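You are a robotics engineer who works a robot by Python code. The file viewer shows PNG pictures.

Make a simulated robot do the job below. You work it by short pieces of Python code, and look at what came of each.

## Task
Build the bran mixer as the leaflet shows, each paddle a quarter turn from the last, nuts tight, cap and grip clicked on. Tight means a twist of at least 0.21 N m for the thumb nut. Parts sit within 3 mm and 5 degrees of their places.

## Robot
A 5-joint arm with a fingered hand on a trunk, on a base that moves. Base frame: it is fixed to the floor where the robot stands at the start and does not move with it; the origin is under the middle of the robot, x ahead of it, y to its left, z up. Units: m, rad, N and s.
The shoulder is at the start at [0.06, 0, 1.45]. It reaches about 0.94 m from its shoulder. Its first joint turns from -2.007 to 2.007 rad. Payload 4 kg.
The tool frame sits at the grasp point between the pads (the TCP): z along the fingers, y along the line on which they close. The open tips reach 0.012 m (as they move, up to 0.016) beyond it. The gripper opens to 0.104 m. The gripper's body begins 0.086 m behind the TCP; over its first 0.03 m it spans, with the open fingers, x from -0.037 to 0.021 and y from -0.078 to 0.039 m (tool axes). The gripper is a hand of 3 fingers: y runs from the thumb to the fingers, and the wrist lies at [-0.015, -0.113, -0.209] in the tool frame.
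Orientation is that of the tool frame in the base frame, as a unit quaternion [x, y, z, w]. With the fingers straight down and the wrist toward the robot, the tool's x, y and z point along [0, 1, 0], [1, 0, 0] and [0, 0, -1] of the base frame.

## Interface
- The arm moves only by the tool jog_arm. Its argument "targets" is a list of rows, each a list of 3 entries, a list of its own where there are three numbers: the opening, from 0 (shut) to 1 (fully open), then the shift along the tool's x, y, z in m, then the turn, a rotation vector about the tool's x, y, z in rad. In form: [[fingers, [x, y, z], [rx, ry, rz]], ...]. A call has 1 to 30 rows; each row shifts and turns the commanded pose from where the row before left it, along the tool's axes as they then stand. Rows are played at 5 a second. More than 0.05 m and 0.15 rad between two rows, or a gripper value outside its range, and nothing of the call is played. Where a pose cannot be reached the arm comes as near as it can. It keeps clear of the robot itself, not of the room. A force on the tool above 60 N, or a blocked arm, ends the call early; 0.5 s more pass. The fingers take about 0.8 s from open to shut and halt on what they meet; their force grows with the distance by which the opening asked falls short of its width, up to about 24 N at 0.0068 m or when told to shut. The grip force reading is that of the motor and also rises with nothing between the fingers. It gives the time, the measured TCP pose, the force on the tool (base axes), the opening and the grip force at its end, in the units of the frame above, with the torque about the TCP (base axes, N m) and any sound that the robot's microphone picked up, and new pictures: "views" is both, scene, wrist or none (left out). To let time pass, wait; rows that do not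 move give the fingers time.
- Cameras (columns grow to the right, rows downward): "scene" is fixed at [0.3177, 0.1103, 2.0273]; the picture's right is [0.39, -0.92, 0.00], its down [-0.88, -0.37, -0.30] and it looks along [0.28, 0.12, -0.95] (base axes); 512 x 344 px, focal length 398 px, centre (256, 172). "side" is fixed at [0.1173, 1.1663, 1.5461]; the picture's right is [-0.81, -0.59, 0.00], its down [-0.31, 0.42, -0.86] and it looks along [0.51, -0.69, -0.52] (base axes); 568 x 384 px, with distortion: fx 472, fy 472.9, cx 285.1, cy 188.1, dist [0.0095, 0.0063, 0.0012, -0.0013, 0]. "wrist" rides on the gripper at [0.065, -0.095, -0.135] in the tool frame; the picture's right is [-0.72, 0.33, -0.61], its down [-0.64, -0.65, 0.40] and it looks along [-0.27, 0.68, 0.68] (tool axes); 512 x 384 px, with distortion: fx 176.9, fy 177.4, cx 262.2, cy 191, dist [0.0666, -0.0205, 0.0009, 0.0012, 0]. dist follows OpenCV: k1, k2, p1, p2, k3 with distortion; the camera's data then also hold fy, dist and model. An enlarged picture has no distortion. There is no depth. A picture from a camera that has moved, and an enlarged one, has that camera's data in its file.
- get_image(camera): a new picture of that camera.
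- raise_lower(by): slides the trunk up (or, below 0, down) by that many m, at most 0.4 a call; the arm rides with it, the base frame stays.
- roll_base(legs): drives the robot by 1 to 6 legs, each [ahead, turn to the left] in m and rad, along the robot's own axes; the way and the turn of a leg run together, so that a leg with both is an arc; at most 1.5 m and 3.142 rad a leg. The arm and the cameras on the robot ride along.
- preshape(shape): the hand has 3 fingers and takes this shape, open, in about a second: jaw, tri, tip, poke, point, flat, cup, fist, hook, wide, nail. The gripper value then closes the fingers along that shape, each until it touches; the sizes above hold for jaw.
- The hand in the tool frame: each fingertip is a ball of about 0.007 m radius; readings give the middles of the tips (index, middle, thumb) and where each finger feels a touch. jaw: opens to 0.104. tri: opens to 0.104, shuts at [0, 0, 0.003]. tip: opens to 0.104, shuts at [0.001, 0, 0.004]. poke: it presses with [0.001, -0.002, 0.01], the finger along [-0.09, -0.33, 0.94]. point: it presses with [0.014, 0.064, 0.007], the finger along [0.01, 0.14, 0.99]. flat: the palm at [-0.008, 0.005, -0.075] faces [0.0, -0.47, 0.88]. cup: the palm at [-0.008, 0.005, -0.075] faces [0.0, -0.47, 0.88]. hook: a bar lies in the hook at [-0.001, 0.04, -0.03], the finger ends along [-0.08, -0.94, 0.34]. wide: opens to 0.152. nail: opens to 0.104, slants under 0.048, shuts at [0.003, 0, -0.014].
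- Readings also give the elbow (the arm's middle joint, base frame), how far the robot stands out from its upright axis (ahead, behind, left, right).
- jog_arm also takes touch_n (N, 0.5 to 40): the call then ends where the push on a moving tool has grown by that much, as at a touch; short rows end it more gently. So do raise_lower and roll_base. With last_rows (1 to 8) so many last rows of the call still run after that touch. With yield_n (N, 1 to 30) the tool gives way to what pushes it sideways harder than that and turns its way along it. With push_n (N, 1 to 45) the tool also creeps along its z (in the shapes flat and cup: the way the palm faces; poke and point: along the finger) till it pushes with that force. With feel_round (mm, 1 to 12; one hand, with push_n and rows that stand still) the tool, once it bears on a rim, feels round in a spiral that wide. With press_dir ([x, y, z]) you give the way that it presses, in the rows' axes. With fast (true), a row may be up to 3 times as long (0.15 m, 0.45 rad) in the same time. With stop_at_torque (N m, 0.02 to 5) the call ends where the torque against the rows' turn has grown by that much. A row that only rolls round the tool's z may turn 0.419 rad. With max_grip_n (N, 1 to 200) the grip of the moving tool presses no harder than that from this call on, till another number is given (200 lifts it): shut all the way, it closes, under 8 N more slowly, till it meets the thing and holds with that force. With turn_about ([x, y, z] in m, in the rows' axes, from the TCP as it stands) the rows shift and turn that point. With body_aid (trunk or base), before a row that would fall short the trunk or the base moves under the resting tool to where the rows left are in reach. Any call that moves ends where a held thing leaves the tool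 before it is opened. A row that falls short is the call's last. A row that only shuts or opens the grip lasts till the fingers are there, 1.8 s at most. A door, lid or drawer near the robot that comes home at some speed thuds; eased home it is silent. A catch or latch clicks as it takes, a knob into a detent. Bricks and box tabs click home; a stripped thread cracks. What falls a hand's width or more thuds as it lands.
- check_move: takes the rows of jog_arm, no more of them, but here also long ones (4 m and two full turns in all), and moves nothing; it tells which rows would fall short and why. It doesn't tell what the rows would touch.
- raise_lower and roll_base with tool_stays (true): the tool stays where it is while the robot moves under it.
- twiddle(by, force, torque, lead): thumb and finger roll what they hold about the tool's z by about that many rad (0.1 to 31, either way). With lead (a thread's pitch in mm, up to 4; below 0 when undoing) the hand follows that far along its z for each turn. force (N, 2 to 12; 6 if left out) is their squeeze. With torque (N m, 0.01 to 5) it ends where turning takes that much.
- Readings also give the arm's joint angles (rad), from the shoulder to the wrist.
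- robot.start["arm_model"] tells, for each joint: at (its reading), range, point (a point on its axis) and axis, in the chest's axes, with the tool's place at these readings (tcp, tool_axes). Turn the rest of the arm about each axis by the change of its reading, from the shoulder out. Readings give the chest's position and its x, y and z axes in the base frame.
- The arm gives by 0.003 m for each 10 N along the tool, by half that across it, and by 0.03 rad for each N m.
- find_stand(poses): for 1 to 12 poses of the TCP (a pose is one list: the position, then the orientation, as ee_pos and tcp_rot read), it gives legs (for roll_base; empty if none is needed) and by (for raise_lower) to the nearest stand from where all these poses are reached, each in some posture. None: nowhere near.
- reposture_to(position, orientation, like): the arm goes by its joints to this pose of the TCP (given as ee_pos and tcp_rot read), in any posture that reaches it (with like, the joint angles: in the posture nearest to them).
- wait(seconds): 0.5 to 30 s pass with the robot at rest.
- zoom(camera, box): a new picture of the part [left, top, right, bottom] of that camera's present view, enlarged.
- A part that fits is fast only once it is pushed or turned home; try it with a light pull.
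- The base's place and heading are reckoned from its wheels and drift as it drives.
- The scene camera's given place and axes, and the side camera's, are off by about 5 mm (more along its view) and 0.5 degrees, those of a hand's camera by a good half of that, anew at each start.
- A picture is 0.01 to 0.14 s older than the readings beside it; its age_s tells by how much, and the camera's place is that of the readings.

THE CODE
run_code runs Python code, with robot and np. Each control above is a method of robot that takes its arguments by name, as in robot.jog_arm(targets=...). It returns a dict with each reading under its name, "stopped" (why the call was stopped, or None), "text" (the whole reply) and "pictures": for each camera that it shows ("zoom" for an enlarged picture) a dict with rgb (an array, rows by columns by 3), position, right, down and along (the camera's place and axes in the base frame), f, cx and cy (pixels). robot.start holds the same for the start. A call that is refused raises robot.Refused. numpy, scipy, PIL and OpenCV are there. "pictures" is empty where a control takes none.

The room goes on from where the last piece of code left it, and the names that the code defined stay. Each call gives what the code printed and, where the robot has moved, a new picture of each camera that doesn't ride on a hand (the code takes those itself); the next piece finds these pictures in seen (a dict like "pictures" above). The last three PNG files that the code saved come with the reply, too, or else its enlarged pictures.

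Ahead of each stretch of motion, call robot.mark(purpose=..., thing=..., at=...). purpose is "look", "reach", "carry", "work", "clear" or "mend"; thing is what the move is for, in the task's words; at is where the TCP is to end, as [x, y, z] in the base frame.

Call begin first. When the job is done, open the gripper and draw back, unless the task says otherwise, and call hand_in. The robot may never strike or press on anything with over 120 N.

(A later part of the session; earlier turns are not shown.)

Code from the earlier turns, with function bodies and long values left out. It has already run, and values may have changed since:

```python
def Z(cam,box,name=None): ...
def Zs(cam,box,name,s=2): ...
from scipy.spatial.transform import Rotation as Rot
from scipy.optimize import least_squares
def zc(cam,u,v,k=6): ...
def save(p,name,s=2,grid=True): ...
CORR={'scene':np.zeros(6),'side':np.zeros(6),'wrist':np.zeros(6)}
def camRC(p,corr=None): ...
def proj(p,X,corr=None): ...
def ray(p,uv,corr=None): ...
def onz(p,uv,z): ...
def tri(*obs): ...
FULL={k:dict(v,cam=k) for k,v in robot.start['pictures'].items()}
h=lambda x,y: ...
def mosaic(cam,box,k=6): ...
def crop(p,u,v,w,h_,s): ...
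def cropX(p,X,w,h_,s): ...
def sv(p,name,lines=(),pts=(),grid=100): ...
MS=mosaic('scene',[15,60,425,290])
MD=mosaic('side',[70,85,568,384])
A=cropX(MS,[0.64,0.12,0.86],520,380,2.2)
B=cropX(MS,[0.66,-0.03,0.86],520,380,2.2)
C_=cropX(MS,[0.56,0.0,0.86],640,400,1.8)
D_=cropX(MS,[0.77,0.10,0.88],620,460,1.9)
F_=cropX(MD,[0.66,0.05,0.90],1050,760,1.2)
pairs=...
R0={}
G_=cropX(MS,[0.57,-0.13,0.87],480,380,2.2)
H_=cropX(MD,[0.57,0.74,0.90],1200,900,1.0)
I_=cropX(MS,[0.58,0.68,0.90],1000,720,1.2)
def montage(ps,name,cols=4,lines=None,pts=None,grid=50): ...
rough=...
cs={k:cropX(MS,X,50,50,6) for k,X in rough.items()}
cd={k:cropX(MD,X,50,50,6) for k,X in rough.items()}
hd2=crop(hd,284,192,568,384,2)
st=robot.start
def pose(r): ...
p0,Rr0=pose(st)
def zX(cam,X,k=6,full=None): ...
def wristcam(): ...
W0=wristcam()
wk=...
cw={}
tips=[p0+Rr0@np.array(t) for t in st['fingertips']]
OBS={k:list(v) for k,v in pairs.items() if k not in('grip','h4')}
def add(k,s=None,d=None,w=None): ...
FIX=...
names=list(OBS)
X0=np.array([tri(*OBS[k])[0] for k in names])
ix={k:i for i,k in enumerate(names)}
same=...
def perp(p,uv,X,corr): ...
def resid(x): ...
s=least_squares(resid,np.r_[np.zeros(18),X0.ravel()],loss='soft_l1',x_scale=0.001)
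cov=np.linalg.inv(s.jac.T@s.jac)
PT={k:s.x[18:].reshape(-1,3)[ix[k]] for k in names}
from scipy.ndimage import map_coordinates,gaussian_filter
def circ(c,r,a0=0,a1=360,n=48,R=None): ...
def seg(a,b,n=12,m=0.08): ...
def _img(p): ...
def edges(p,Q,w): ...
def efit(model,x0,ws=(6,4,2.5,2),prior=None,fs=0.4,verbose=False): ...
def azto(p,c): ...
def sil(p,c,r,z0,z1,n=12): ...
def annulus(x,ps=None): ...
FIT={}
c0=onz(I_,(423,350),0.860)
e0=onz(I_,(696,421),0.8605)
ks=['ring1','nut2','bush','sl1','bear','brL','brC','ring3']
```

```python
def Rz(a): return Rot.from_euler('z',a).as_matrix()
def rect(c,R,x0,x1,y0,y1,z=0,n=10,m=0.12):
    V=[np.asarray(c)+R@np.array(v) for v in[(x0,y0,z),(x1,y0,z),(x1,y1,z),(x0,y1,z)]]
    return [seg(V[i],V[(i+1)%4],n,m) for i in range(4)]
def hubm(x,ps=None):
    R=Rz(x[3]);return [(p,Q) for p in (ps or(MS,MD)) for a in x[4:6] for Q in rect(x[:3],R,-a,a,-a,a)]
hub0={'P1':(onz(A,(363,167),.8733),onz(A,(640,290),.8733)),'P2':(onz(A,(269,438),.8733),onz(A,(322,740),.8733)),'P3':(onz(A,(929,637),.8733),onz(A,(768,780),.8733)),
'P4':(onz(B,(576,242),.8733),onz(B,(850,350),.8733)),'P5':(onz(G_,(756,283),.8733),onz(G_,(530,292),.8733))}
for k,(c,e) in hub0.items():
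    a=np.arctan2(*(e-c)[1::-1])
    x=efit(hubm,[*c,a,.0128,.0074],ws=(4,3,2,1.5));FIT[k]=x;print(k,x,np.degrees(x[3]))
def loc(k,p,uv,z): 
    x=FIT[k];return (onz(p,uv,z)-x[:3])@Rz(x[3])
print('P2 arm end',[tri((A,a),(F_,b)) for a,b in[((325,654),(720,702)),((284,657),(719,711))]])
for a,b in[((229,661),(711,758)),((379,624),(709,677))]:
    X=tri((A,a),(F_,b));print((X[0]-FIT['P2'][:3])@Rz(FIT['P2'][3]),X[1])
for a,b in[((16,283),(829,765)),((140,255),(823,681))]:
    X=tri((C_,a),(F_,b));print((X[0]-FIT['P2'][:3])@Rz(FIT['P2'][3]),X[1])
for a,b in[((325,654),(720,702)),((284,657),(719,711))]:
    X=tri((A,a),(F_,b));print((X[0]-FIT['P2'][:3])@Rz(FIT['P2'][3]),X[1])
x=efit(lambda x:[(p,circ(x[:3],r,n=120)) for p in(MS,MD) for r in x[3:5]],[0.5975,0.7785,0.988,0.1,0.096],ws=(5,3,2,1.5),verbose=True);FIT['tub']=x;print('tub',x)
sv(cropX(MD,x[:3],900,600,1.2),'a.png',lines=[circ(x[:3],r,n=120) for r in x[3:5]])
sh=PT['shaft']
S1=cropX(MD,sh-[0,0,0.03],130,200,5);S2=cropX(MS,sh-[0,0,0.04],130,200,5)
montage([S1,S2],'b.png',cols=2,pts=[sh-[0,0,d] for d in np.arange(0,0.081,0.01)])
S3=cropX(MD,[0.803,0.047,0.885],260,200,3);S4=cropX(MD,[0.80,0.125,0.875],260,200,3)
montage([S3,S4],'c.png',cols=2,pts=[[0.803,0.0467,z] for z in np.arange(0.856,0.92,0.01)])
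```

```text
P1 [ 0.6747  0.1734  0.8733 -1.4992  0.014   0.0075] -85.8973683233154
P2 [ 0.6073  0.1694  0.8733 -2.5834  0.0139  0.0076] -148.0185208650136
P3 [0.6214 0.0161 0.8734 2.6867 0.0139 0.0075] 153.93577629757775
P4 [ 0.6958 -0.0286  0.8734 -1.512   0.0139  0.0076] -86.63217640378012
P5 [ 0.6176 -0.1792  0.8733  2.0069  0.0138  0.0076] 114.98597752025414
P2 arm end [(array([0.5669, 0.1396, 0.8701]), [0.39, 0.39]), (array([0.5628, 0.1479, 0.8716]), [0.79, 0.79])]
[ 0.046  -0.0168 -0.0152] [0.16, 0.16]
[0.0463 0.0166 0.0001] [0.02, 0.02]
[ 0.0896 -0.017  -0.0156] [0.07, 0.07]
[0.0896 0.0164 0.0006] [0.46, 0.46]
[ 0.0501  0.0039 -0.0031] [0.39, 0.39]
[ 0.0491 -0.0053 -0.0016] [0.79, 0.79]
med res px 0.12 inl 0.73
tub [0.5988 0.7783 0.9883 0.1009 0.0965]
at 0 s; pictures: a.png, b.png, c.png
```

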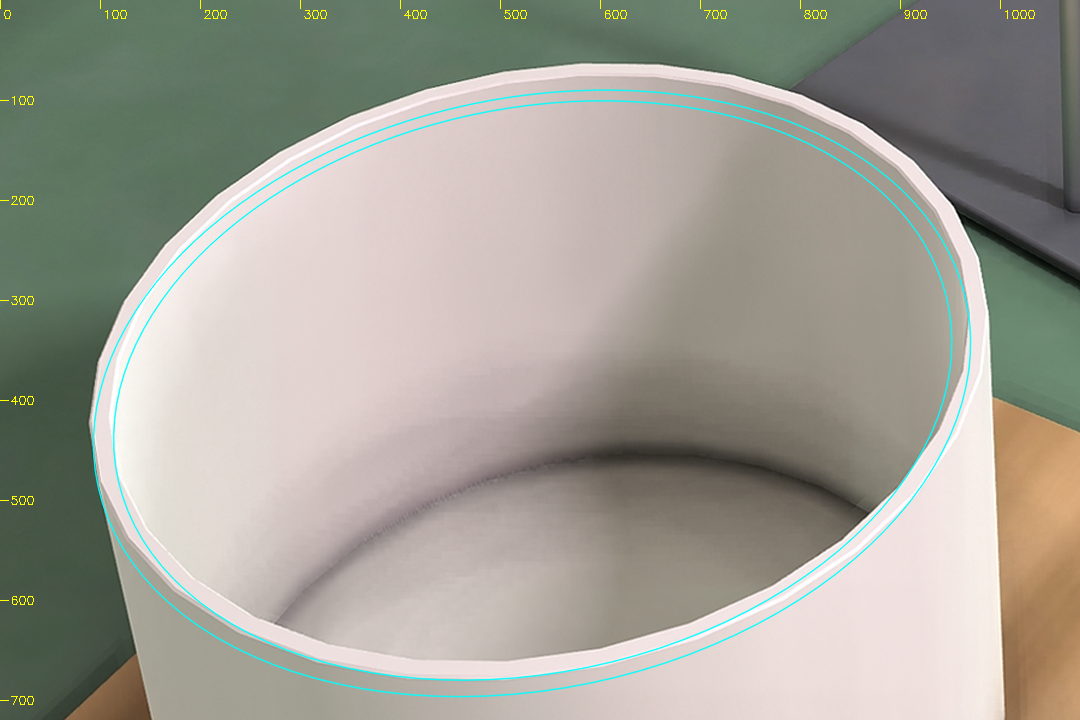

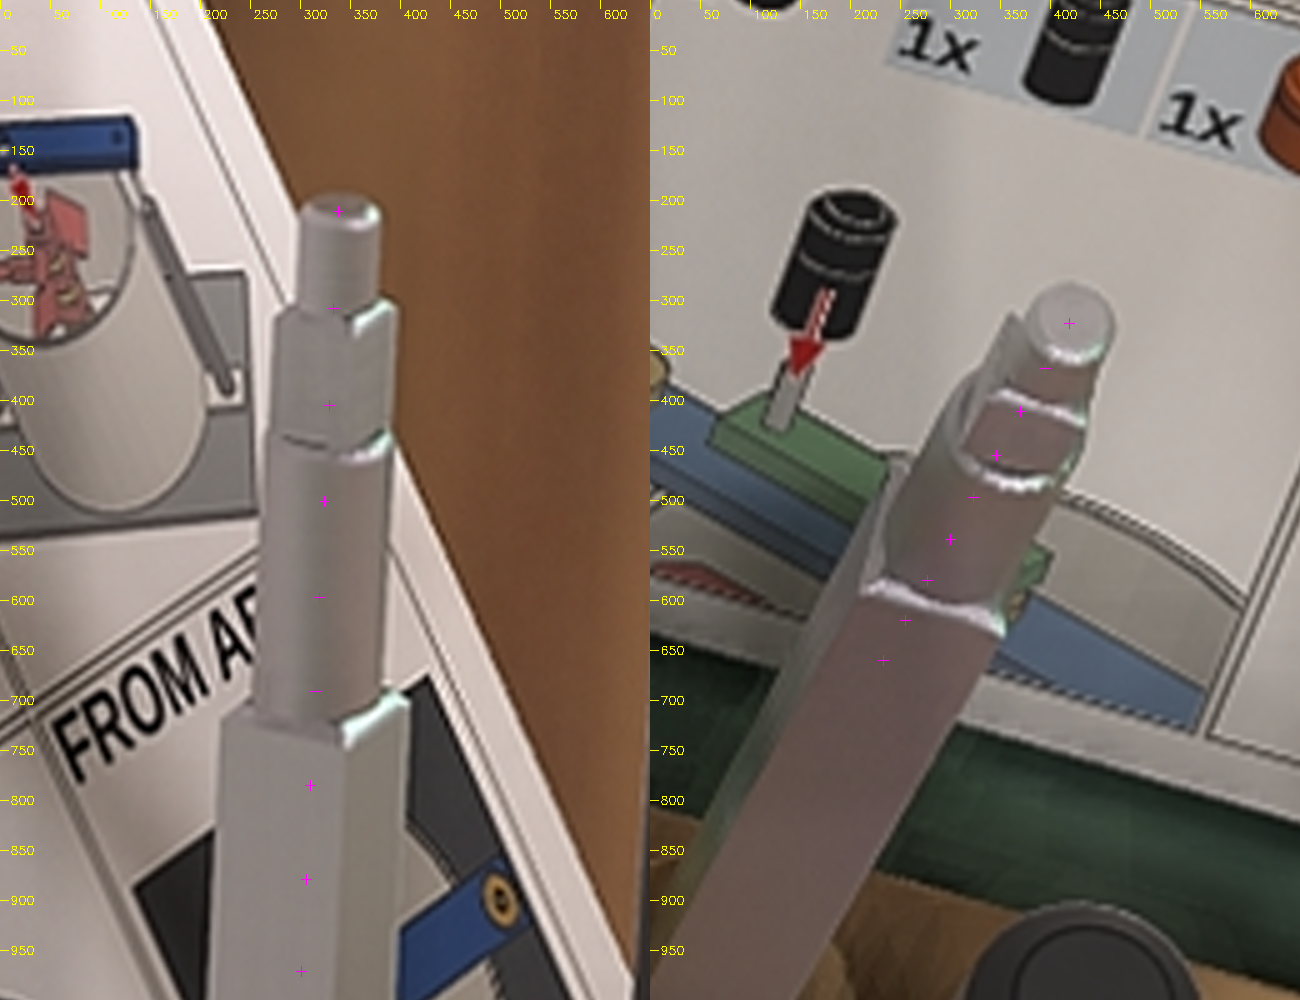

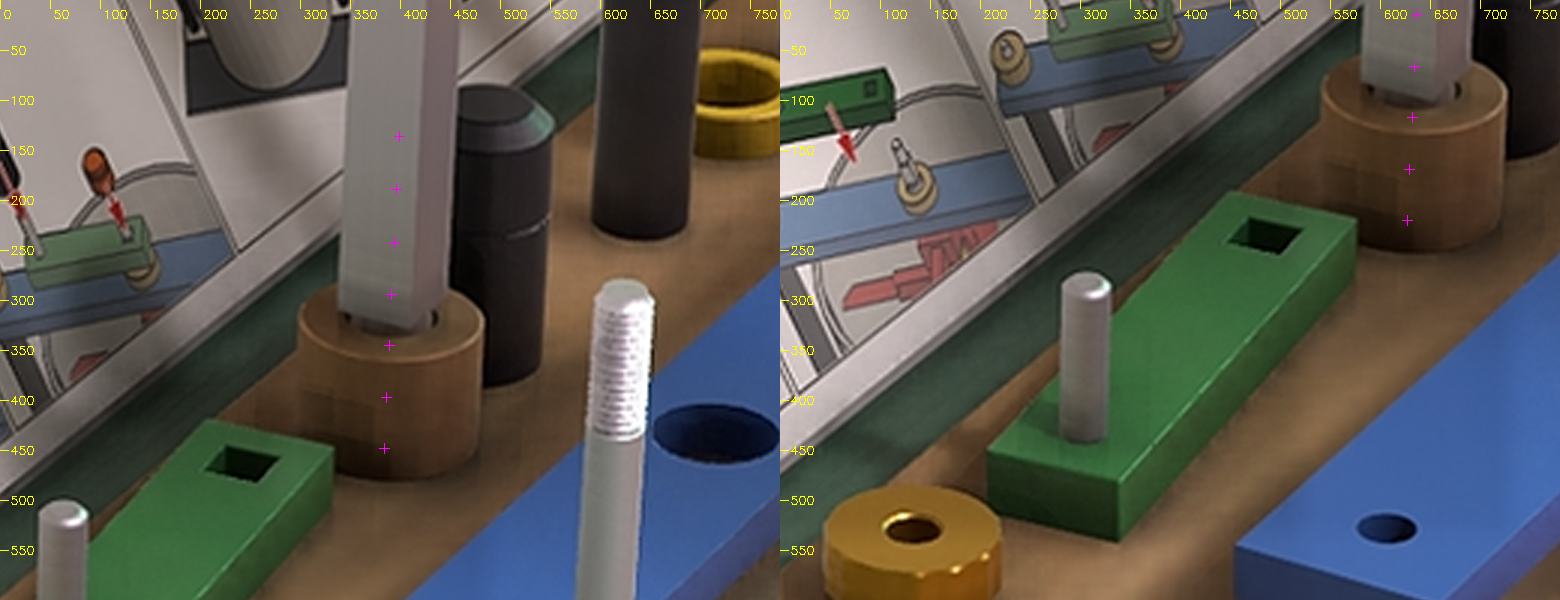

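```python
c=onz(MS,proj(MS,FIT['tub'][:3]),0.995)
x=efit(lambda x:[(p,circ(x[:3],r,n=120)) for p in(MS,MD) for r in x[3:5]],[*c,0.1,0.096],ws=(4,3,2,1.5),verbose=True);FIT['tub']=x;print('tub',x)
# floor hole + ear
def tubfloor(x):
    c=np.array([x[0],x[1],x[2]]);R=Rz(x[3])
    return [(MS,circ(c,x[4])),(MS,circ(c+R@[0.128,0,0],x[5]))]+[(MS,Q) for Q in rect(c,R,0.103,x[6],-x[7],x[7])[:3]]
y=efit(tubfloor,[0.598,0.777,0.861,np.radians(-82.5),0.0165,0.005,0.146,0.018],ws=(4,3,2,1.5),verbose=True,prior=lambda y:(y[:2]-FIT['tub'][:2])/0.0002);FIT['tubfloor']=y;print(y,np.degrees(y[3]))
sv(cropX(MS,y[:3]+[0,-0.04,0.04],800,600,1.5),'a.png',lines=[Q for p,Q in tubfloor(y)]+[circ(x[:3],r,n=120) for r in x[3:5]])
def sqsil(p,c,yaw,a,z0,z1,n=16,inner=False):
    V=[np.array([c[0],c[1],0])+Rz(yaw)@np.array([sx*a,sy*a,0]) for sx,sy in[(1,1),(-1,1),(-1,-1),(1,-1)]]
    C=camRC(p)[1];d=np.array([c[0]-C[0],c[1]-C[1],0]);d/=np.linalg.norm(d);n_=np.array([-d[1],d[0],0])
    lat=[(v-C)@n_/((v-C)@d) for v in V];I=[int(np.argmin(lat)),int(np.argmax(lat))]
    if inner:
        j=int(np.argmin([(v-C)@d for v in V]))
        if j not in I:I.append(j)
    return [(p,seg(V[i]+[0,0,z0],V[i]+[0,0,z1],n)) for i in I]
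def shm(x):
    return sum([sqsil(p,x[:2],x[2],x[3],0.89,0.998,30,True) for p in(MS,MD)],[])
x=efit(shm,[0.803,0.0467,np.radians(5),0.007],ws=(3,2,1.5),verbose=True);print('shaft',x,np.degrees(x[2]));FIT['shaftsq']=x
def crm(x):
    R=Rz(x[3]);return [(p,Q) for p in(MS,MD) for Q in rect(x[:3],R,-x[4],x[4],-x[4],x[4])+rect(x[:3],R,-x[5],x[6],-x[7],x[7],n=16)]
a=np.arctan2(*(PT['pin']-PT['crh'])[1::-1]);print(np.linalg.norm((PT['pin']-PT['crh'])[:2]))
y=efit(crm,[*PT['crh'],a,0.005,0.012,0.087,0.0115],ws=(4,3,2,1.5),verbose=True);print('crank',y,np.degrees(y[3]));FIT['crank']=y
montage([cropX(p,[0.803,0.09,0.93],420,520,1.6) for p in(MS,MD)],'b.png',cols=2,lines=[Q for p,Q in shm(x)+crm(y)])
g0=tri((D_,(921,390)),(F_,(375,333)));print(g0)
montage([cropX(p,X,130,130,4) for p in(MS,MD) for X in(g0[0]-[0,0,0.02],PT['cap']-[0,0,0.005])],'c.png',cols=2)
```

```text
med res px 0.5 inl 0.6
tub [0.5974 0.7739 0.9951 0.1003 0.0965]
med res px 0.08 inl 0.97
[ 0.5975  0.7772  0.8595 -1.439   0.0159  0.0049  0.1451  0.0182] -82.45109684304619
med res px 0.08 inl 0.95
shaft [0.803  0.0464 0.0943 0.007 ] 5.400338465553047
0.07596664587875832
med res px 0.09 inl 1.0
crank [0.806  0.0875 0.8693 1.7624 0.005  0.0129 0.0882 0.012 ] 100.97757053979699
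(array([0.8062, 0.0109, 0.9067]), [1.74, 1.74])
at 0 s; pictures: a.png, b.png, c.png
```

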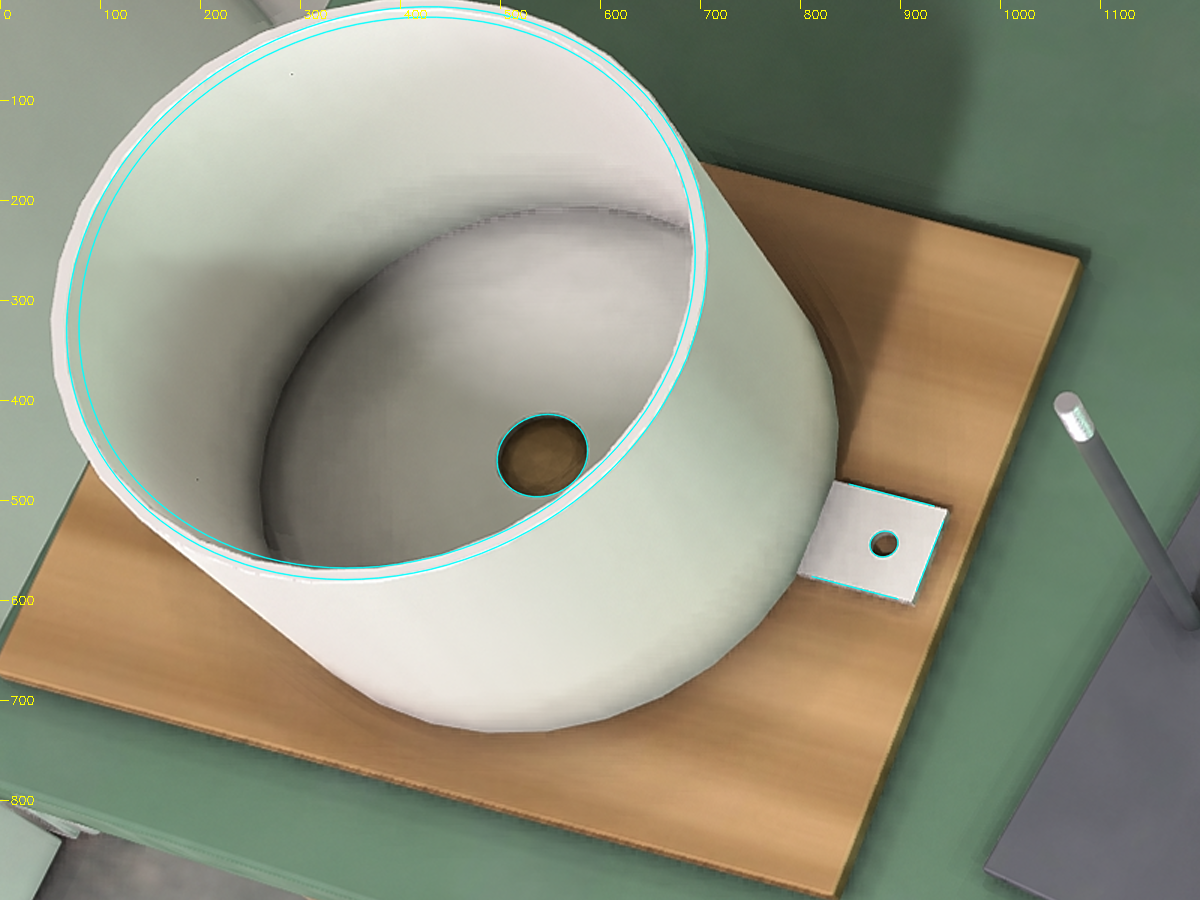

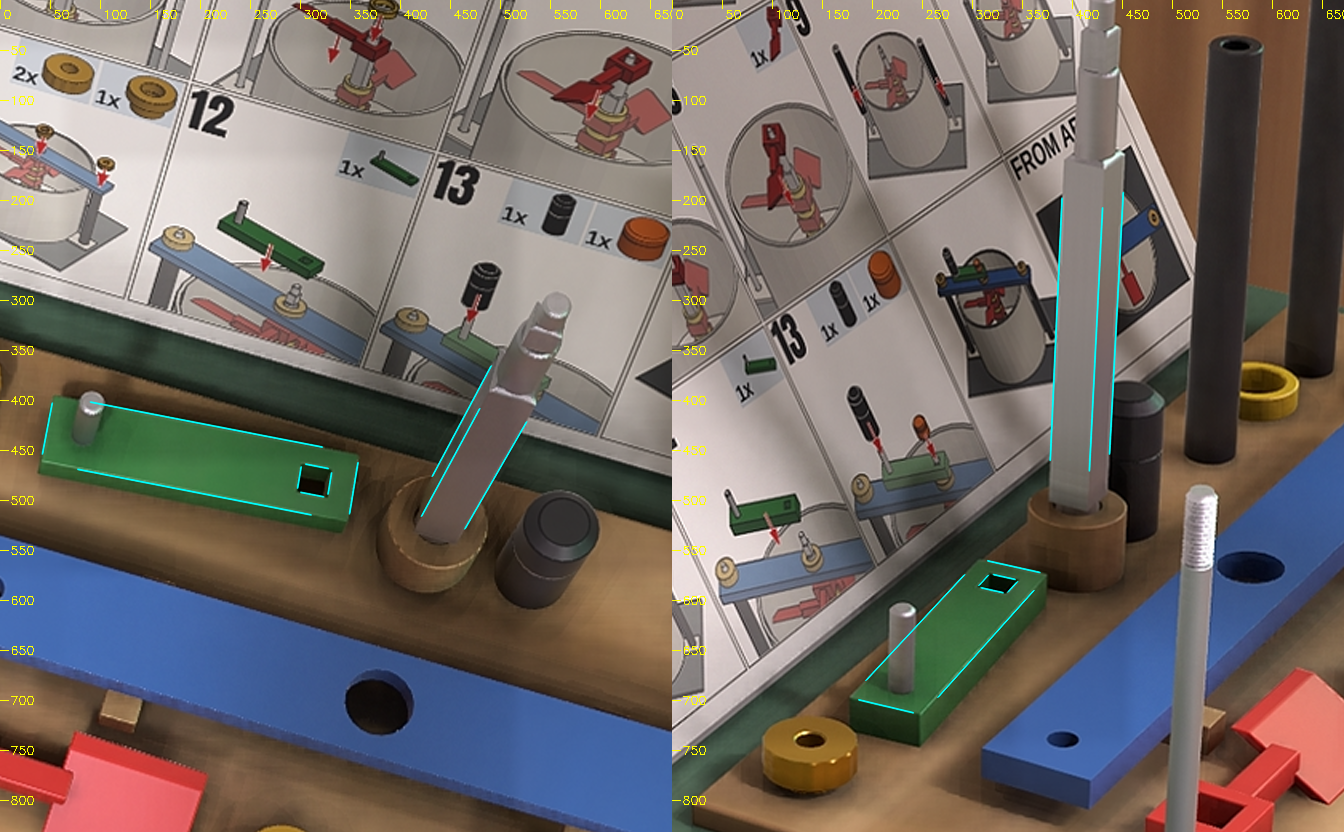

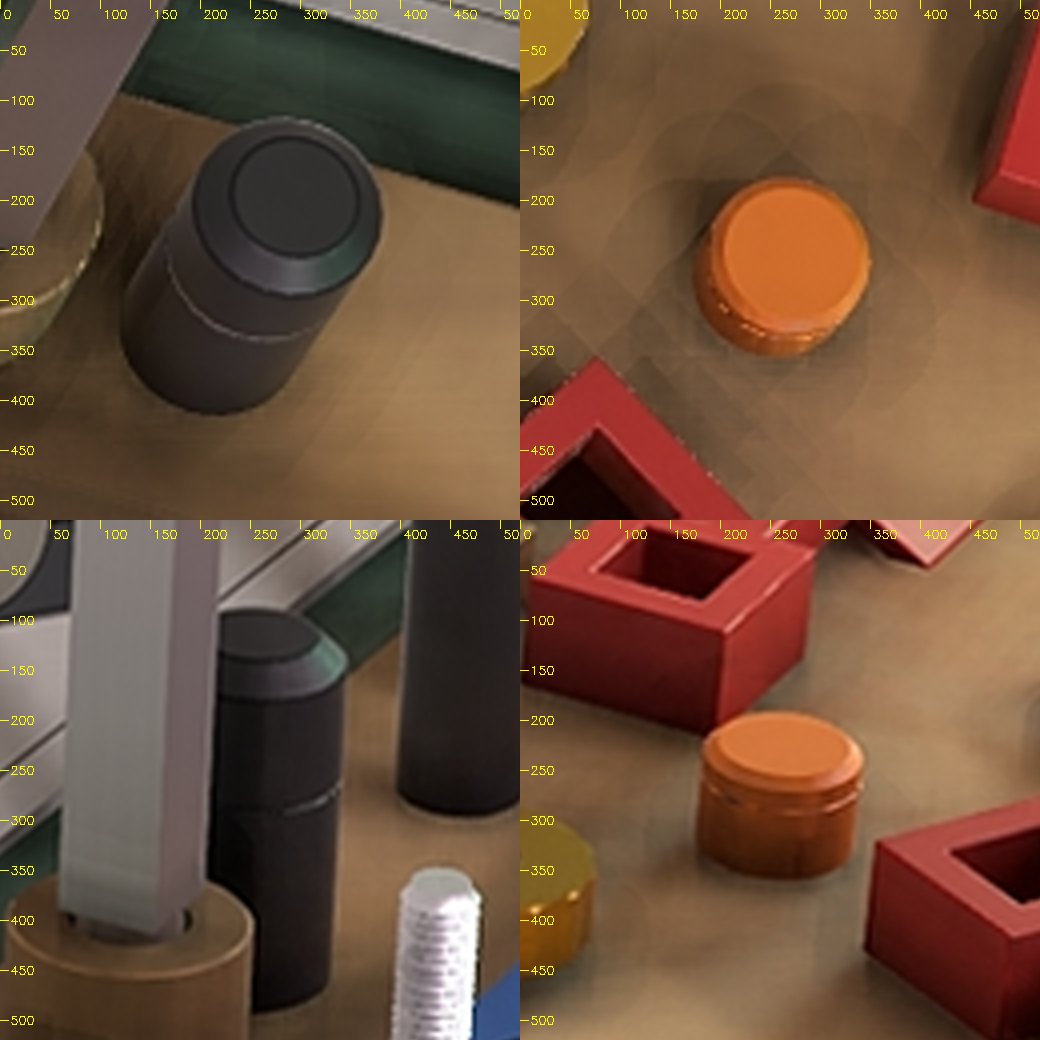

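```python
x=efit(lambda x:[(p,circ(x[:3],r,n=120)) for p in(MS,MD) for r in x[3:5]],[0.597,0.7765,0.997,0.1026,0.0988],ws=(3,2,1.5),verbose=True);FIT['tub']=x;print('tub',x)
y=efit(tubfloor,FIT['tubfloor'],ws=(3,2,1.5),verbose=True,prior=lambda y:(y[:2]-FIT['tub'][:2])/0.00002);FIT['tubfloor']=y;print(y,np.degrees(y[3]))
def cyl(x,z0,z1,ps): return sum([sil(p,x[:2],x[2],z0,z1) for p in ps],[])
g=efit(lambda x:cyl(x,0.862,0.9,(MS,))+sil(MD,x[:2],x[2],0.862,0.9)[:1]+[(p,circ([x[0],x[1],x[3]],x[4])) for p in(MS,MD)],[0.8075,0.0105,0.012,0.909,0.008],ws=(4,3,2,1.5),verbose=True);print('grip',g);FIT['grip']=g
g2=efit(lambda x:cyl(x,0.859,0.869,(MS,MD))+[(p,circ([x[0],x[1],x[3]],x[4])) for p in(MS,MD)],[0.662,0.005,0.010,0.872,0.0085],ws=(3,2,1.5),verbose=True);print('cap',g2);FIT['cap']=g2
montage([cropX(p,X,130,130,3) for p in(MS,MD) for X in([g[0],g[1],0.885],PT['cap']-[0,0,0.005])],'c.png',cols=2,lines=[circ([a[0],a[1],z],r) for a in(g,g2) for z,r in((a[3],a[4]),(0.857,a[2]))])
for n,uv in [('table FL',(26.5,161)),('table FR',(390,279)),('table BL',(101,20))]:
    print(n,onz(FULL['scene'],uv,0.851))
for n,a,b in[('leaf TL',(293,36.5),(222.5,90.5)),('leaf TR',(448.5,78),(300,55)),('leaf BL',(273.5,124.5),(270,187.5))]:
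    print(n,tri((FULL['scene'],a),(FULL['side'],b)))
sv(crop(FULL['scene'],256,172,512,344,2.4),'a.png');sv(crop(FULL['side'],284,192,568,384,2.2),'b.png')
AM=robot.start['arm_model'];q0=np.array(AM['at']);AX=np.array(AM['axis']);PTS=np.array(AM['point'])
def fk(q):
    R=np.eye(3);t=np.zeros(3)
    for i in(0,1,3,5,6):
        a=AX[i]/np.linalg.norm(AX[i]);Ri=Rot.from_rotvec(a*(q[i]-q0[i])).as_matrix()
        t=t+R@(PTS[i]-Ri@PTS[i]);R=R@Ri
    T=np.array(AM['tool_axes']).T;U,_,Vt=np.linalg.svd(T)
    return R@np.array(AM['tcp'])+t,R@U@Vt
print(fk([0,0,0,0,0,0,0]));print(fk([0,1.18386,0,2.55097,0,-1.239,0]))
```

```text
med res px 0.41 inl 0.69
tub [0.5973 0.7765 0.9956 0.1023 0.0983]
med res px 0.13 inl 0.98
[ 0.5973  0.7765  0.8608 -1.4397  0.0158  0.0049  0.145   0.0182] -82.48707221633585
med res px 0.15 inl 0.87
grip [0.8073 0.0113 0.012  0.9072 0.0083]
med res px 0.15 inl 0.85
cap [0.6622 0.0045 0.0099 0.8721 0.0085]
table FL [0.423 0.918 0.851]
table FR [ 0.5186 -0.2333  0.851 ]
table BL [0.9738 0.9642 0.851 ]
leaf TL (array([0.9825, 0.2706, 1.1145]), [0.1, 0.1])
leaf TR (array([ 1.0212, -0.1509,  1.114 ]), [1.2, 1.2])
leaf BL (array([0.8358, 0.2543, 0.8539]), [0.22, 0.22])
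(array([0.0952, 0.0148, 0.9295]), array([[-0.0001, -0.7986,  0.6018],
       [ 1.    , -0.0001, -0.    ],
       [ 0.0001,  0.6018,  0.7986]]))
(array([ 0.3346,  0.015 , -0.4306]), array([[-0.0001,  1.    , -0.    ],
       [ 1.    ,  0.0001,  0.0002],
       [ 0.0002, -0.    , -1.    ]]))
at 0 s; pictures: c.png, a.png, b.png
```

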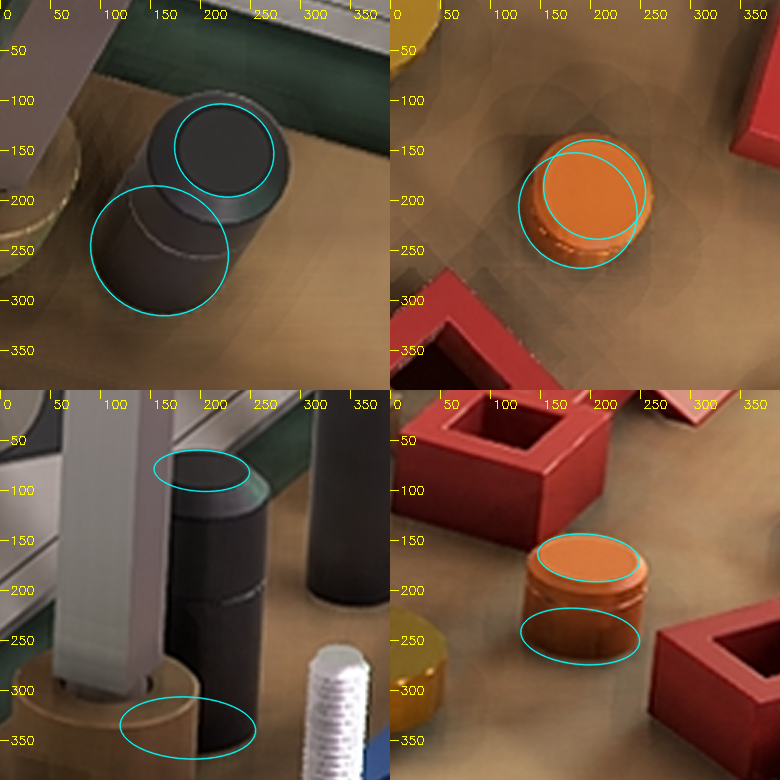

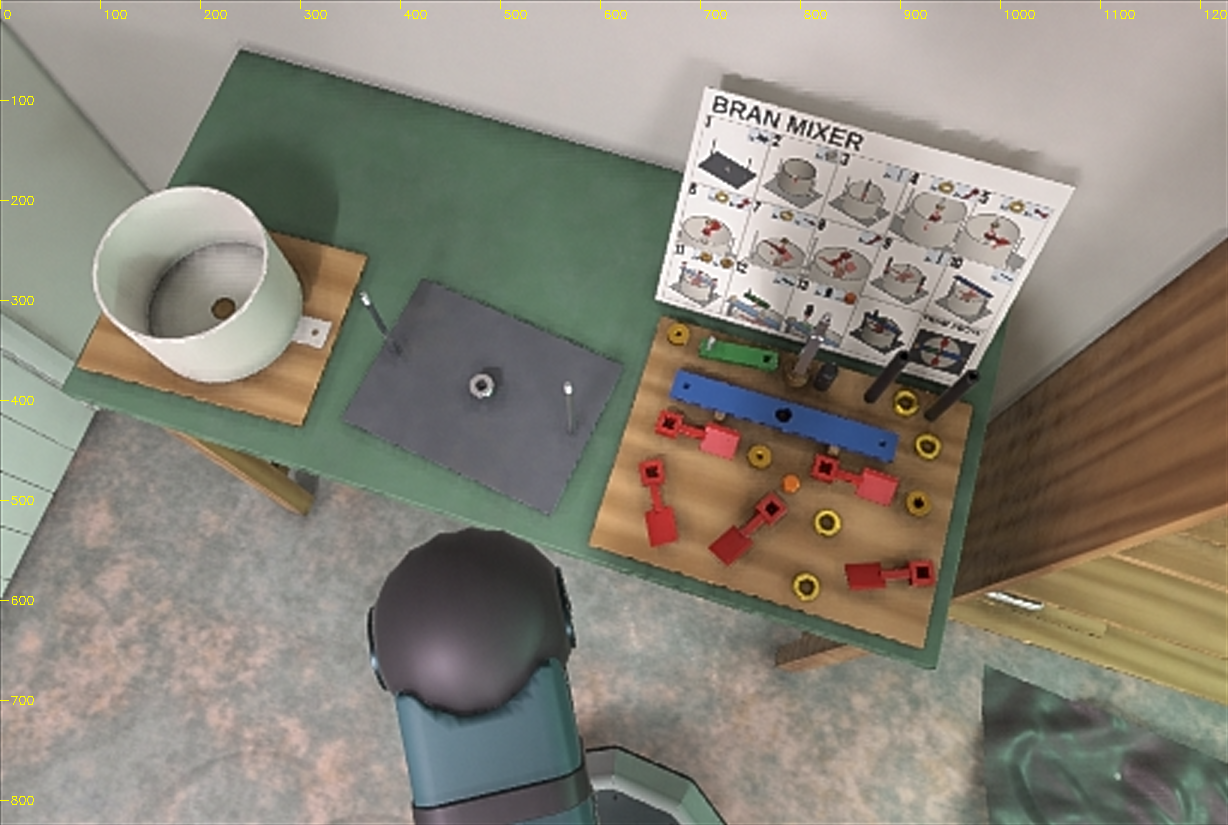

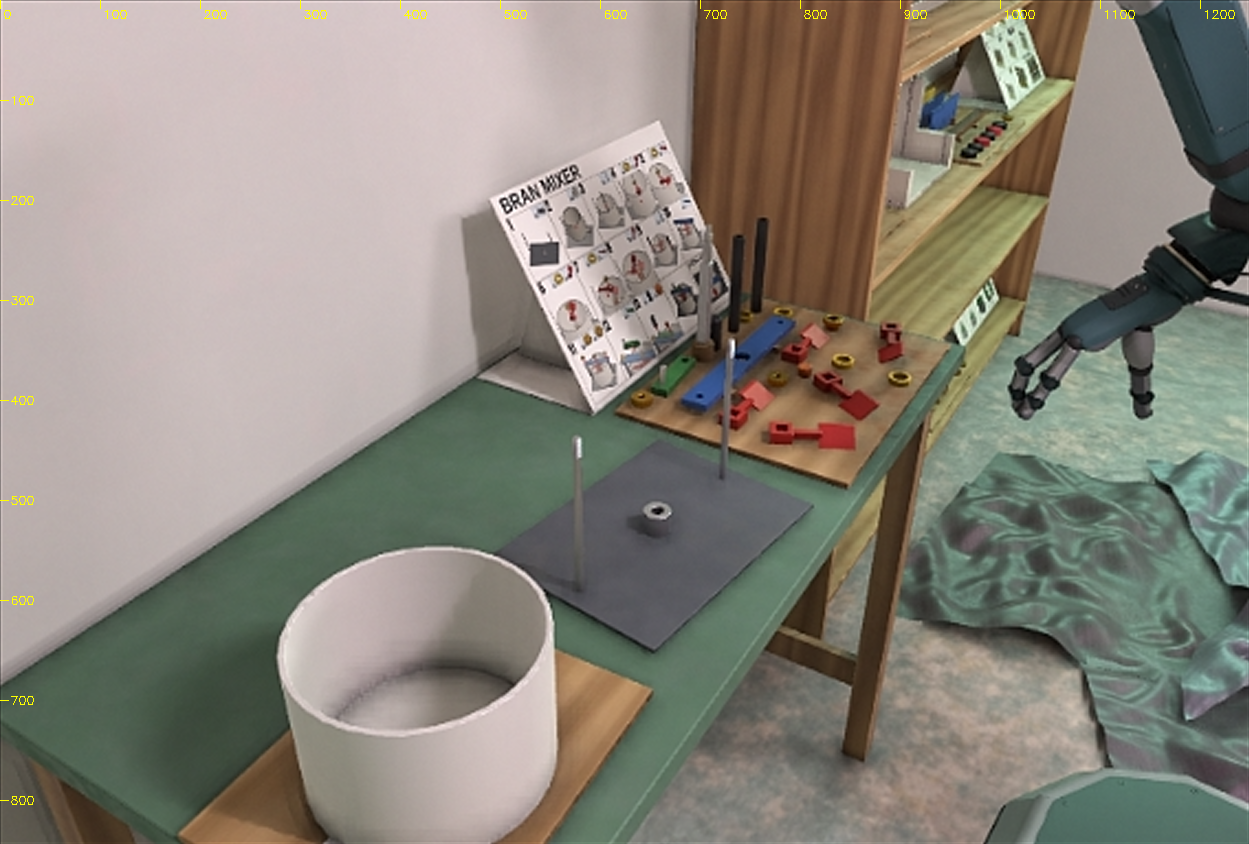

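```python
for n,uv in [('legFL',(305/2.4,513/2.4)),('legFR',(778/2.4,662/2.4)),('wall a',(0,598/2.4)),('wall b',(97/2.4,415/2.4)),('cloth a',(985/2.4,665/2.4)),('cloth b',(988/2.4,820/2.4))]:
    print(n,onz(FULL['scene'],uv,0.0))
print('cloth side',[onz(FULL['side'],(u/2.2,v/2.2),0) for u,v in[(897,612),(1050,640),(1105,765)]])
A_T=np.array([0,0.6018,0.7986]);W_T=np.array([-0.015,-0.113,-0.209])
ODO=np.zeros(4)   # world = Rz(th) odo + (dx,dy,dz)
def o2w(p,R=None,o=None):
    o=ODO if o is None else o;Q=Rz(o[2]);q=Q@np.asarray(p,float)+[o[0],o[1],o[3]]
    return q if R is None else (q,Q@R)
def w2o(p,R=None):
    Q=Rz(ODO[2]).T;q=Q@(np.asarray(p,float)-[ODO[0],ODO[1],ODO[3]])
    return q if R is None else (q,Q@R)
LAST=dict(robot.start);CMD=list(pose(LAST));GRIP=1.0;LOG=[]
def chest(r=None):
    r=r or LAST;Rc=np.array(r['chest axes']).T;U,_,Vt=np.linalg.svd(Rc);return np.array(r['chest position']),U@Vt
def shoulder():
    c,Rc=chest();return o2w(c+Rc@[0.06,-0.0002,0])
def U(lean=0,pitch=0):
    t,f=np.radians(lean),np.radians(pitch);return np.array([np.sin(t)*np.cos(f),np.sin(f),np.cos(t)*np.cos(f)])
def orient(pos,u,S=None,off=(0,0,0)):
    # tool rotation (world) with tool vector u straight down and tool point off at pos
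    S=shoulder() if S is None else S;u=np.asarray(u,float)/np.linalg.norm(u)
    e1=A_T-(A_T@u)*u;e1/=np.linalg.norm(e1);Bt=np.stack([e1,np.cross(u,e1),u],1)
    az=np.arctan2(pos[1]-S[1],pos[0]-S[0])
    for _ in range(40):
        f=np.array([np.cos(az),np.sin(az),0]);d=np.array([0,0,-1.]);R=np.stack([f,np.cross(d,f),d],1)@Bt.T
        w=pos+R@(W_T-np.asarray(off));l=f[0]*(w[1]-S[1])-f[1]*(w[0]-S[0])
        az+=l/np.hypot(pos[0]-S[0],pos[1]-S[1])
    return R
def tcp(r=None): return o2w(*pose(r or LAST))
def took(r,sync=False,quiet=False):
    global LAST,CMD
    LAST=r;LOG.append({k:v for k,v in r.items() if k!='pictures'})
    if sync or r.get('stopped'): CMD=list(pose(r))
    if not quiet:
        p,R=tcp();u=R.T@[0,0,-1]
        print('t',r['t'],'tcp',p,'lean/pitch',np.degrees([np.arctan2(u[0],u[2]),np.arcsin(u[1])]).round(2),'yaz',np.degrees(np.arctan2(R[1,1],R[0,1])).round(2),'F',r['ft_force'],'M',r['moment'],'gap',r['finger_gap'],r['finger_force'],'stop',r.get('stopped'),{k:v for k,v in r.items() if k in('sound','sounds','touch','touches')})
    return r
def mkrows(poses,start=None):
    p,R=start or CMD;rows=[]
    for g,q,Q in poses:
        q,Q=w2o(q,Q)
        rows.append([float(np.clip(g,0,1)),[float(v) for v in R.T@(q-p)],[float(v) for v in Rot.from_matrix(R.T@Q).as_rotvec()]]);p,R=q,Q
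    return rows,[p,R]
def path(wps,step=0.04,rad=0.04,acc=0.015,endstep=None):
    # wps: (pos,u,grip); rounded corners, eased speed
    p,R=o2w(*CMD);V=[np.r_[p,R.T@[0,0,-1.],GRIP]]
    for w in wps:
        V.append(np.r_[w[0],V[-1][3:6] if len(w)<2 or w[1] is None else w[1],V[-1][6] if len(w)<3 or w[2] is None else w[2]])
    Dn=[V[0]]
    for i in range(1,len(V)-1):
        la=np.linalg.norm((V[i]-V[i-1])[:3]);lb=np.linalg.norm((V[i+1]-V[i])[:3]);r=min(rad,la/2,lb/2)
        a=V[i]+(V[i-1]-V[i])*r/max(la,1e-9);b=V[i]+(V[i+1]-V[i])*r/max(lb,1e-9)
        Dn+=list(np.linspace(Dn[-1],a,20)[1:])+[(1-t)**2*a+2*t*(1-t)*V[i]+t*t*b for t in np.linspace(0,1,15)[1:]]
    Dn+=list(np.linspace(Dn[-1],V[-1],20)[1:]);Dn=np.array(Dn)
    Rs=[orient(v[:3],v[3:6]) for v in Dn]
    ds=[max(np.linalg.norm((Dn[i+1]-Dn[i])[:3]),Rot.from_matrix(Rs[i].T@Rs[i+1]).magnitude()*0.33,abs(Dn[i+1,6]-Dn[i,6])*0.02,1e-9) for i in range(len(Dn)-1)]
    s=np.r_[0,np.cumsum(ds)];L=s[-1];ea=endstep or acc
    for n in range(1,200):
        i=np.arange(n);v=np.minimum(np.minimum((i+1)*acc,(n-i)*ea),step)
        if v.sum()>=L:break
    sk=np.cumsum(v)*L/v.sum();out=[]
    for x in sk:
        v=np.array([np.interp(x,s,Dn[:,j]) for j in range(7)]);out.append((v[6],v[:3],orient(v[:3],v[3:6])))
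    return out
def play(poses,quiet=False,**kw):
    global CMD,GRIP
    for i in range(0,len(poses),30):
        rows,end=mkrows(poses[i:i+30]);r=robot.jog_arm(targets=rows,**kw);CMD=end;GRIP=rows[-1][0];took(r,quiet=quiet)
        if r.get('stopped'):break
    return r
def go(wps,step=0.04,rad=0.04,acc=0.015,endstep=None,hold=0,**kw):
    ps=path(wps,step,rad,acc,endstep);return play(ps+[ps[-1]]*hold,**kw)
def mark(purpose,thing,at): robot.mark(purpose=purpose,thing=thing,at=[round(float(v),4) for v in at])
def wpic(p):
    p=dict(p);p['cam']='wrist';p['raw']=(np.array(p['position'],float),np.array([p['right'],p['down'],p['along']],float).T);return setodo(p)
def setodo(p,o=None):
    q,Q=o2w(*p['raw'],o=o);p['position']=q;p['right'],p['down'],p['along']=Q.T;return p
def wristcam(): return wpic(robot.get_image(camera='wrist')['pictures']['wrist'])
def zX(cam,X,k=6,full=None):
    f=full if full is not None else (FULL[cam] if cam!='wrist' else wristcam())
    u,v=proj(f,X);p=zc(cam,u,v,k);return wpic(p) if cam=='wrist' else p
p,R=tcp();print(Rot.from_matrix(R.T@orient(p,U())).as_rotvec())
ps=path([(p+[0.1,-0.15,0.05],U(15,0))]);print(robot.check_move(targets=mkrows(ps)[0])['text'])
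```

```text
legFL [0.4533 0.8689 0.    ]
legFR [ 0.553  -0.1757  0.    ]
wall a [0.0483 1.3689 0.    ]
wall b [0.4708 1.3977 0.    ]
cloth a [ 0.7121 -0.5722  0.    ]
cloth b [ 0.4284 -0.6592  0.    ]
cloth side [array([ 0.6621, -0.5942,  0.    ]), array([ 0.3643, -0.7083,  0.    ]), array([ 0.1799, -0.4347,  0.    ])]
[-0.0009 -0.0018 -0.0038]
would fall short: row 2, 3 (row 2: joint 3 at its end (1 is at the shoulder); short by 0.024 m and 0.052 rad; the last pose is in reach with the trunk moved by -0.8 m; with body_aid the robot looks for a place from which the rows are in reach)
fingertips at the last pose, as now bent (base frame): [[0.429, 0.046, 1.065], [0.436, 0.031, 1.068], [0.323, -0.004, 1.067]]
at 0 s; pictures: scene, side
```

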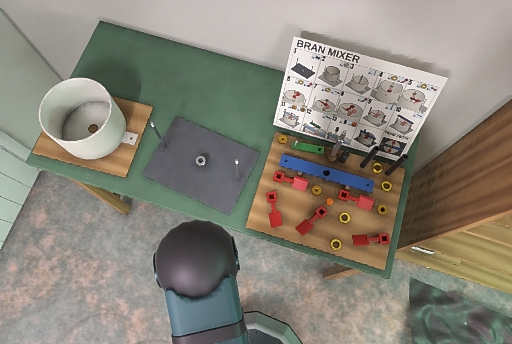

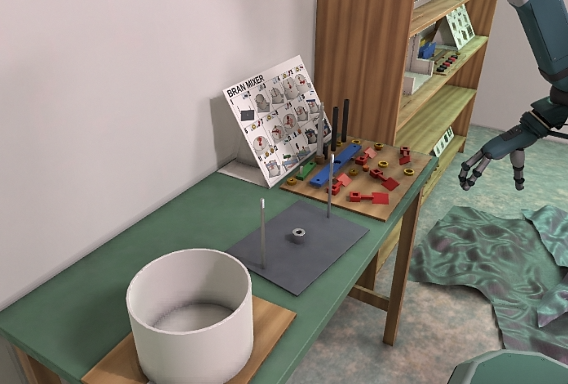

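```python
TUB=FIT['tub'][:3].copy();az=np.radians(40.6)
gp=TUB-0.1003*np.array([np.cos(az),np.sin(az),0])
mark('reach','tub',[gp[0],gp[1],0.94])
r=robot.roll_base(legs=[[0.165,1.361],[0.277,0]]);took(r,sync=True);print(r['text']);print(shoulder())
```

```text
t 5.7 tcp [0.0604 0.6791 1.0191] lean/pitch [-0.25  0.07] yaz 113.65 F [1.1, 0.1, -1.2] M [-0.01, 0.02, -0.01] gap 0.1036 0.1 stop None {}
t: 5.7
ee_pos: [0.0604, 0.6791, 1.0191]
tcp_rot: [-0.205, 0.979, -0.001, -0.002]
ft_force: [1.1, 0.1, -1.2]
moment: [-0.01, 0.02, -0.01]
finger_gap: 0.1036
finger_force: 0.1
shape: jaw
fingertips: [[0.0054, 0.0576, 0.0033], [-0.0111, 0.0595, 0.0042], [-0.0001, -0.0594, 0.0017]]
joint angles: [-0.607, 1.183, 0.0, 2.55, 0.0, -1.237, 0.005]
elbow: [0.0528, 0.733, 1.5453]
trunk travel left (down, up): [-0.963, 0.027]
robot x, y, heading: [0.1735, 0.3735, 1.381]
stands out: [0.414, 0.286, 0.326, 0.326]
chest position: [0.1741, 0.3748, 1.449]
chest axes: [[0.1886, 0.982, -0.0007], [-0.982, 0.1886, -0.0001], [0.0, 0.0007, 1.0]]
[0.1856 0.4337 1.449 ]
at 6 s; pictures: scene, side
```

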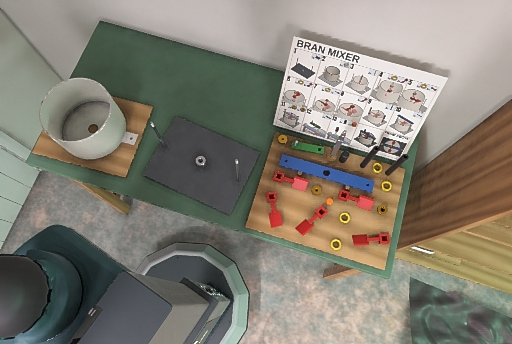

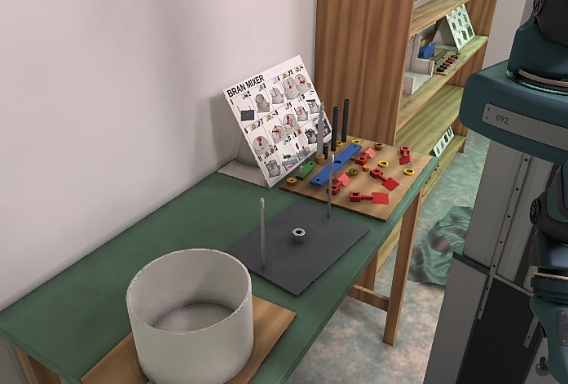

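```python
S=shoulder();R_=orient(gp,U(0,-8));yaz=np.arctan2(R_[1,1],R_[0,1]);print(np.degrees(yaz))
gp=TUB-0.1003*np.array([np.cos(yaz),np.sin(yaz),0])
pre=np.array([gp[0],gp[1],1.025])
wps=[(np.array([0.27,0.77,1.06]),U(0,-3),0.7),(pre+[-0.02,0,0.035],U(0,-8),0.4),(pre,U(0,-8),0.35)]
ps=path(wps,rad=0.08);print(len(ps),robot.check_move(targets=mkrows(ps)[0])['text'])
r=play(ps);print(r['text'])
W=wristcam();sv(crop(W,256,192,512,384,2),'a.png',pts=[PT['rodLt'],PT['rodRt'],PT['bear']],lines=[circ(TUB,0.1023)])
p,R=tcp();hz=zX('side',p+[0,0,0.04],3);sv(crop(hz,284,192,568,384,2),'b.png',pts=[p+R@np.array(t) for t in r['fingertips']]+[p])
```

```text
37.62842170425193
15 would fall short: row 2, 3 (row 2: joint 3 at its end (1 is at the shoulder); short by 0.009 m and 0.035 rad; another posture of the arm reaches the last pose; with body_aid the robot looks for a place from which the rows are in reach)
fingertips at the last pose, as now bent (base frame): [[0.559, 0.755, 1.031], [0.57, 0.742, 1.03], [0.471, 0.679, 1.015]]
t 6.6 tcp [0.0821 0.6891 1.0225] lean/pitch [-0.15 -0.49] yaz 108.53 F [-0.4, -0.5, -0.6] M [-0.03, -0.01, 0.01] gap 0.0966 0.1 stop None {}
t: 6.6
ee_pos: [0.0821, 0.6891, 1.0225]
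tcp_rot: [-0.161, 0.987, 0.004, -0.002]
ft_force: [-0.4, -0.5, -0.6]
moment: [-0.03, -0.01, 0.01]
finger_gap: 0.0966
finger_force: 0.1
shape: jaw
fingertips: [[0.006, 0.0567, 0.0039], [-0.0113, 0.0576, 0.0025], [0.0006, -0.0574, 0.0024]]
joint angles: [-0.518, 1.176, 0.0, 2.559, 0.0, -1.248, 0.007]
elbow: [0.0797, 0.7431, 1.5457]
out of reach, approached as far as the arm can: row 2 (row 2: joint 3 at its end (1 is at the shoulder); short by 0.013 m and 0.052 rad)
joints allow a turn about the tool's z of: [0.0, 0.0]
trunk travel left (down, up): [-0.963, 0.027]
robot x, y, heading: [0.1735, 0.3735, 1.381]
stands out: [0.428, 0.286, 0.326, 0.326]
chest position: [0.1727, 0.3743, 1.4493]
chest axes: [[0.1885, 0.9821, -0.0001], [-0.9821, 0.1885, -0.0002], [-0.0002, 0.0001, 1.0]]
at 7 s; pictures: scene, side, a.png, b.png
```

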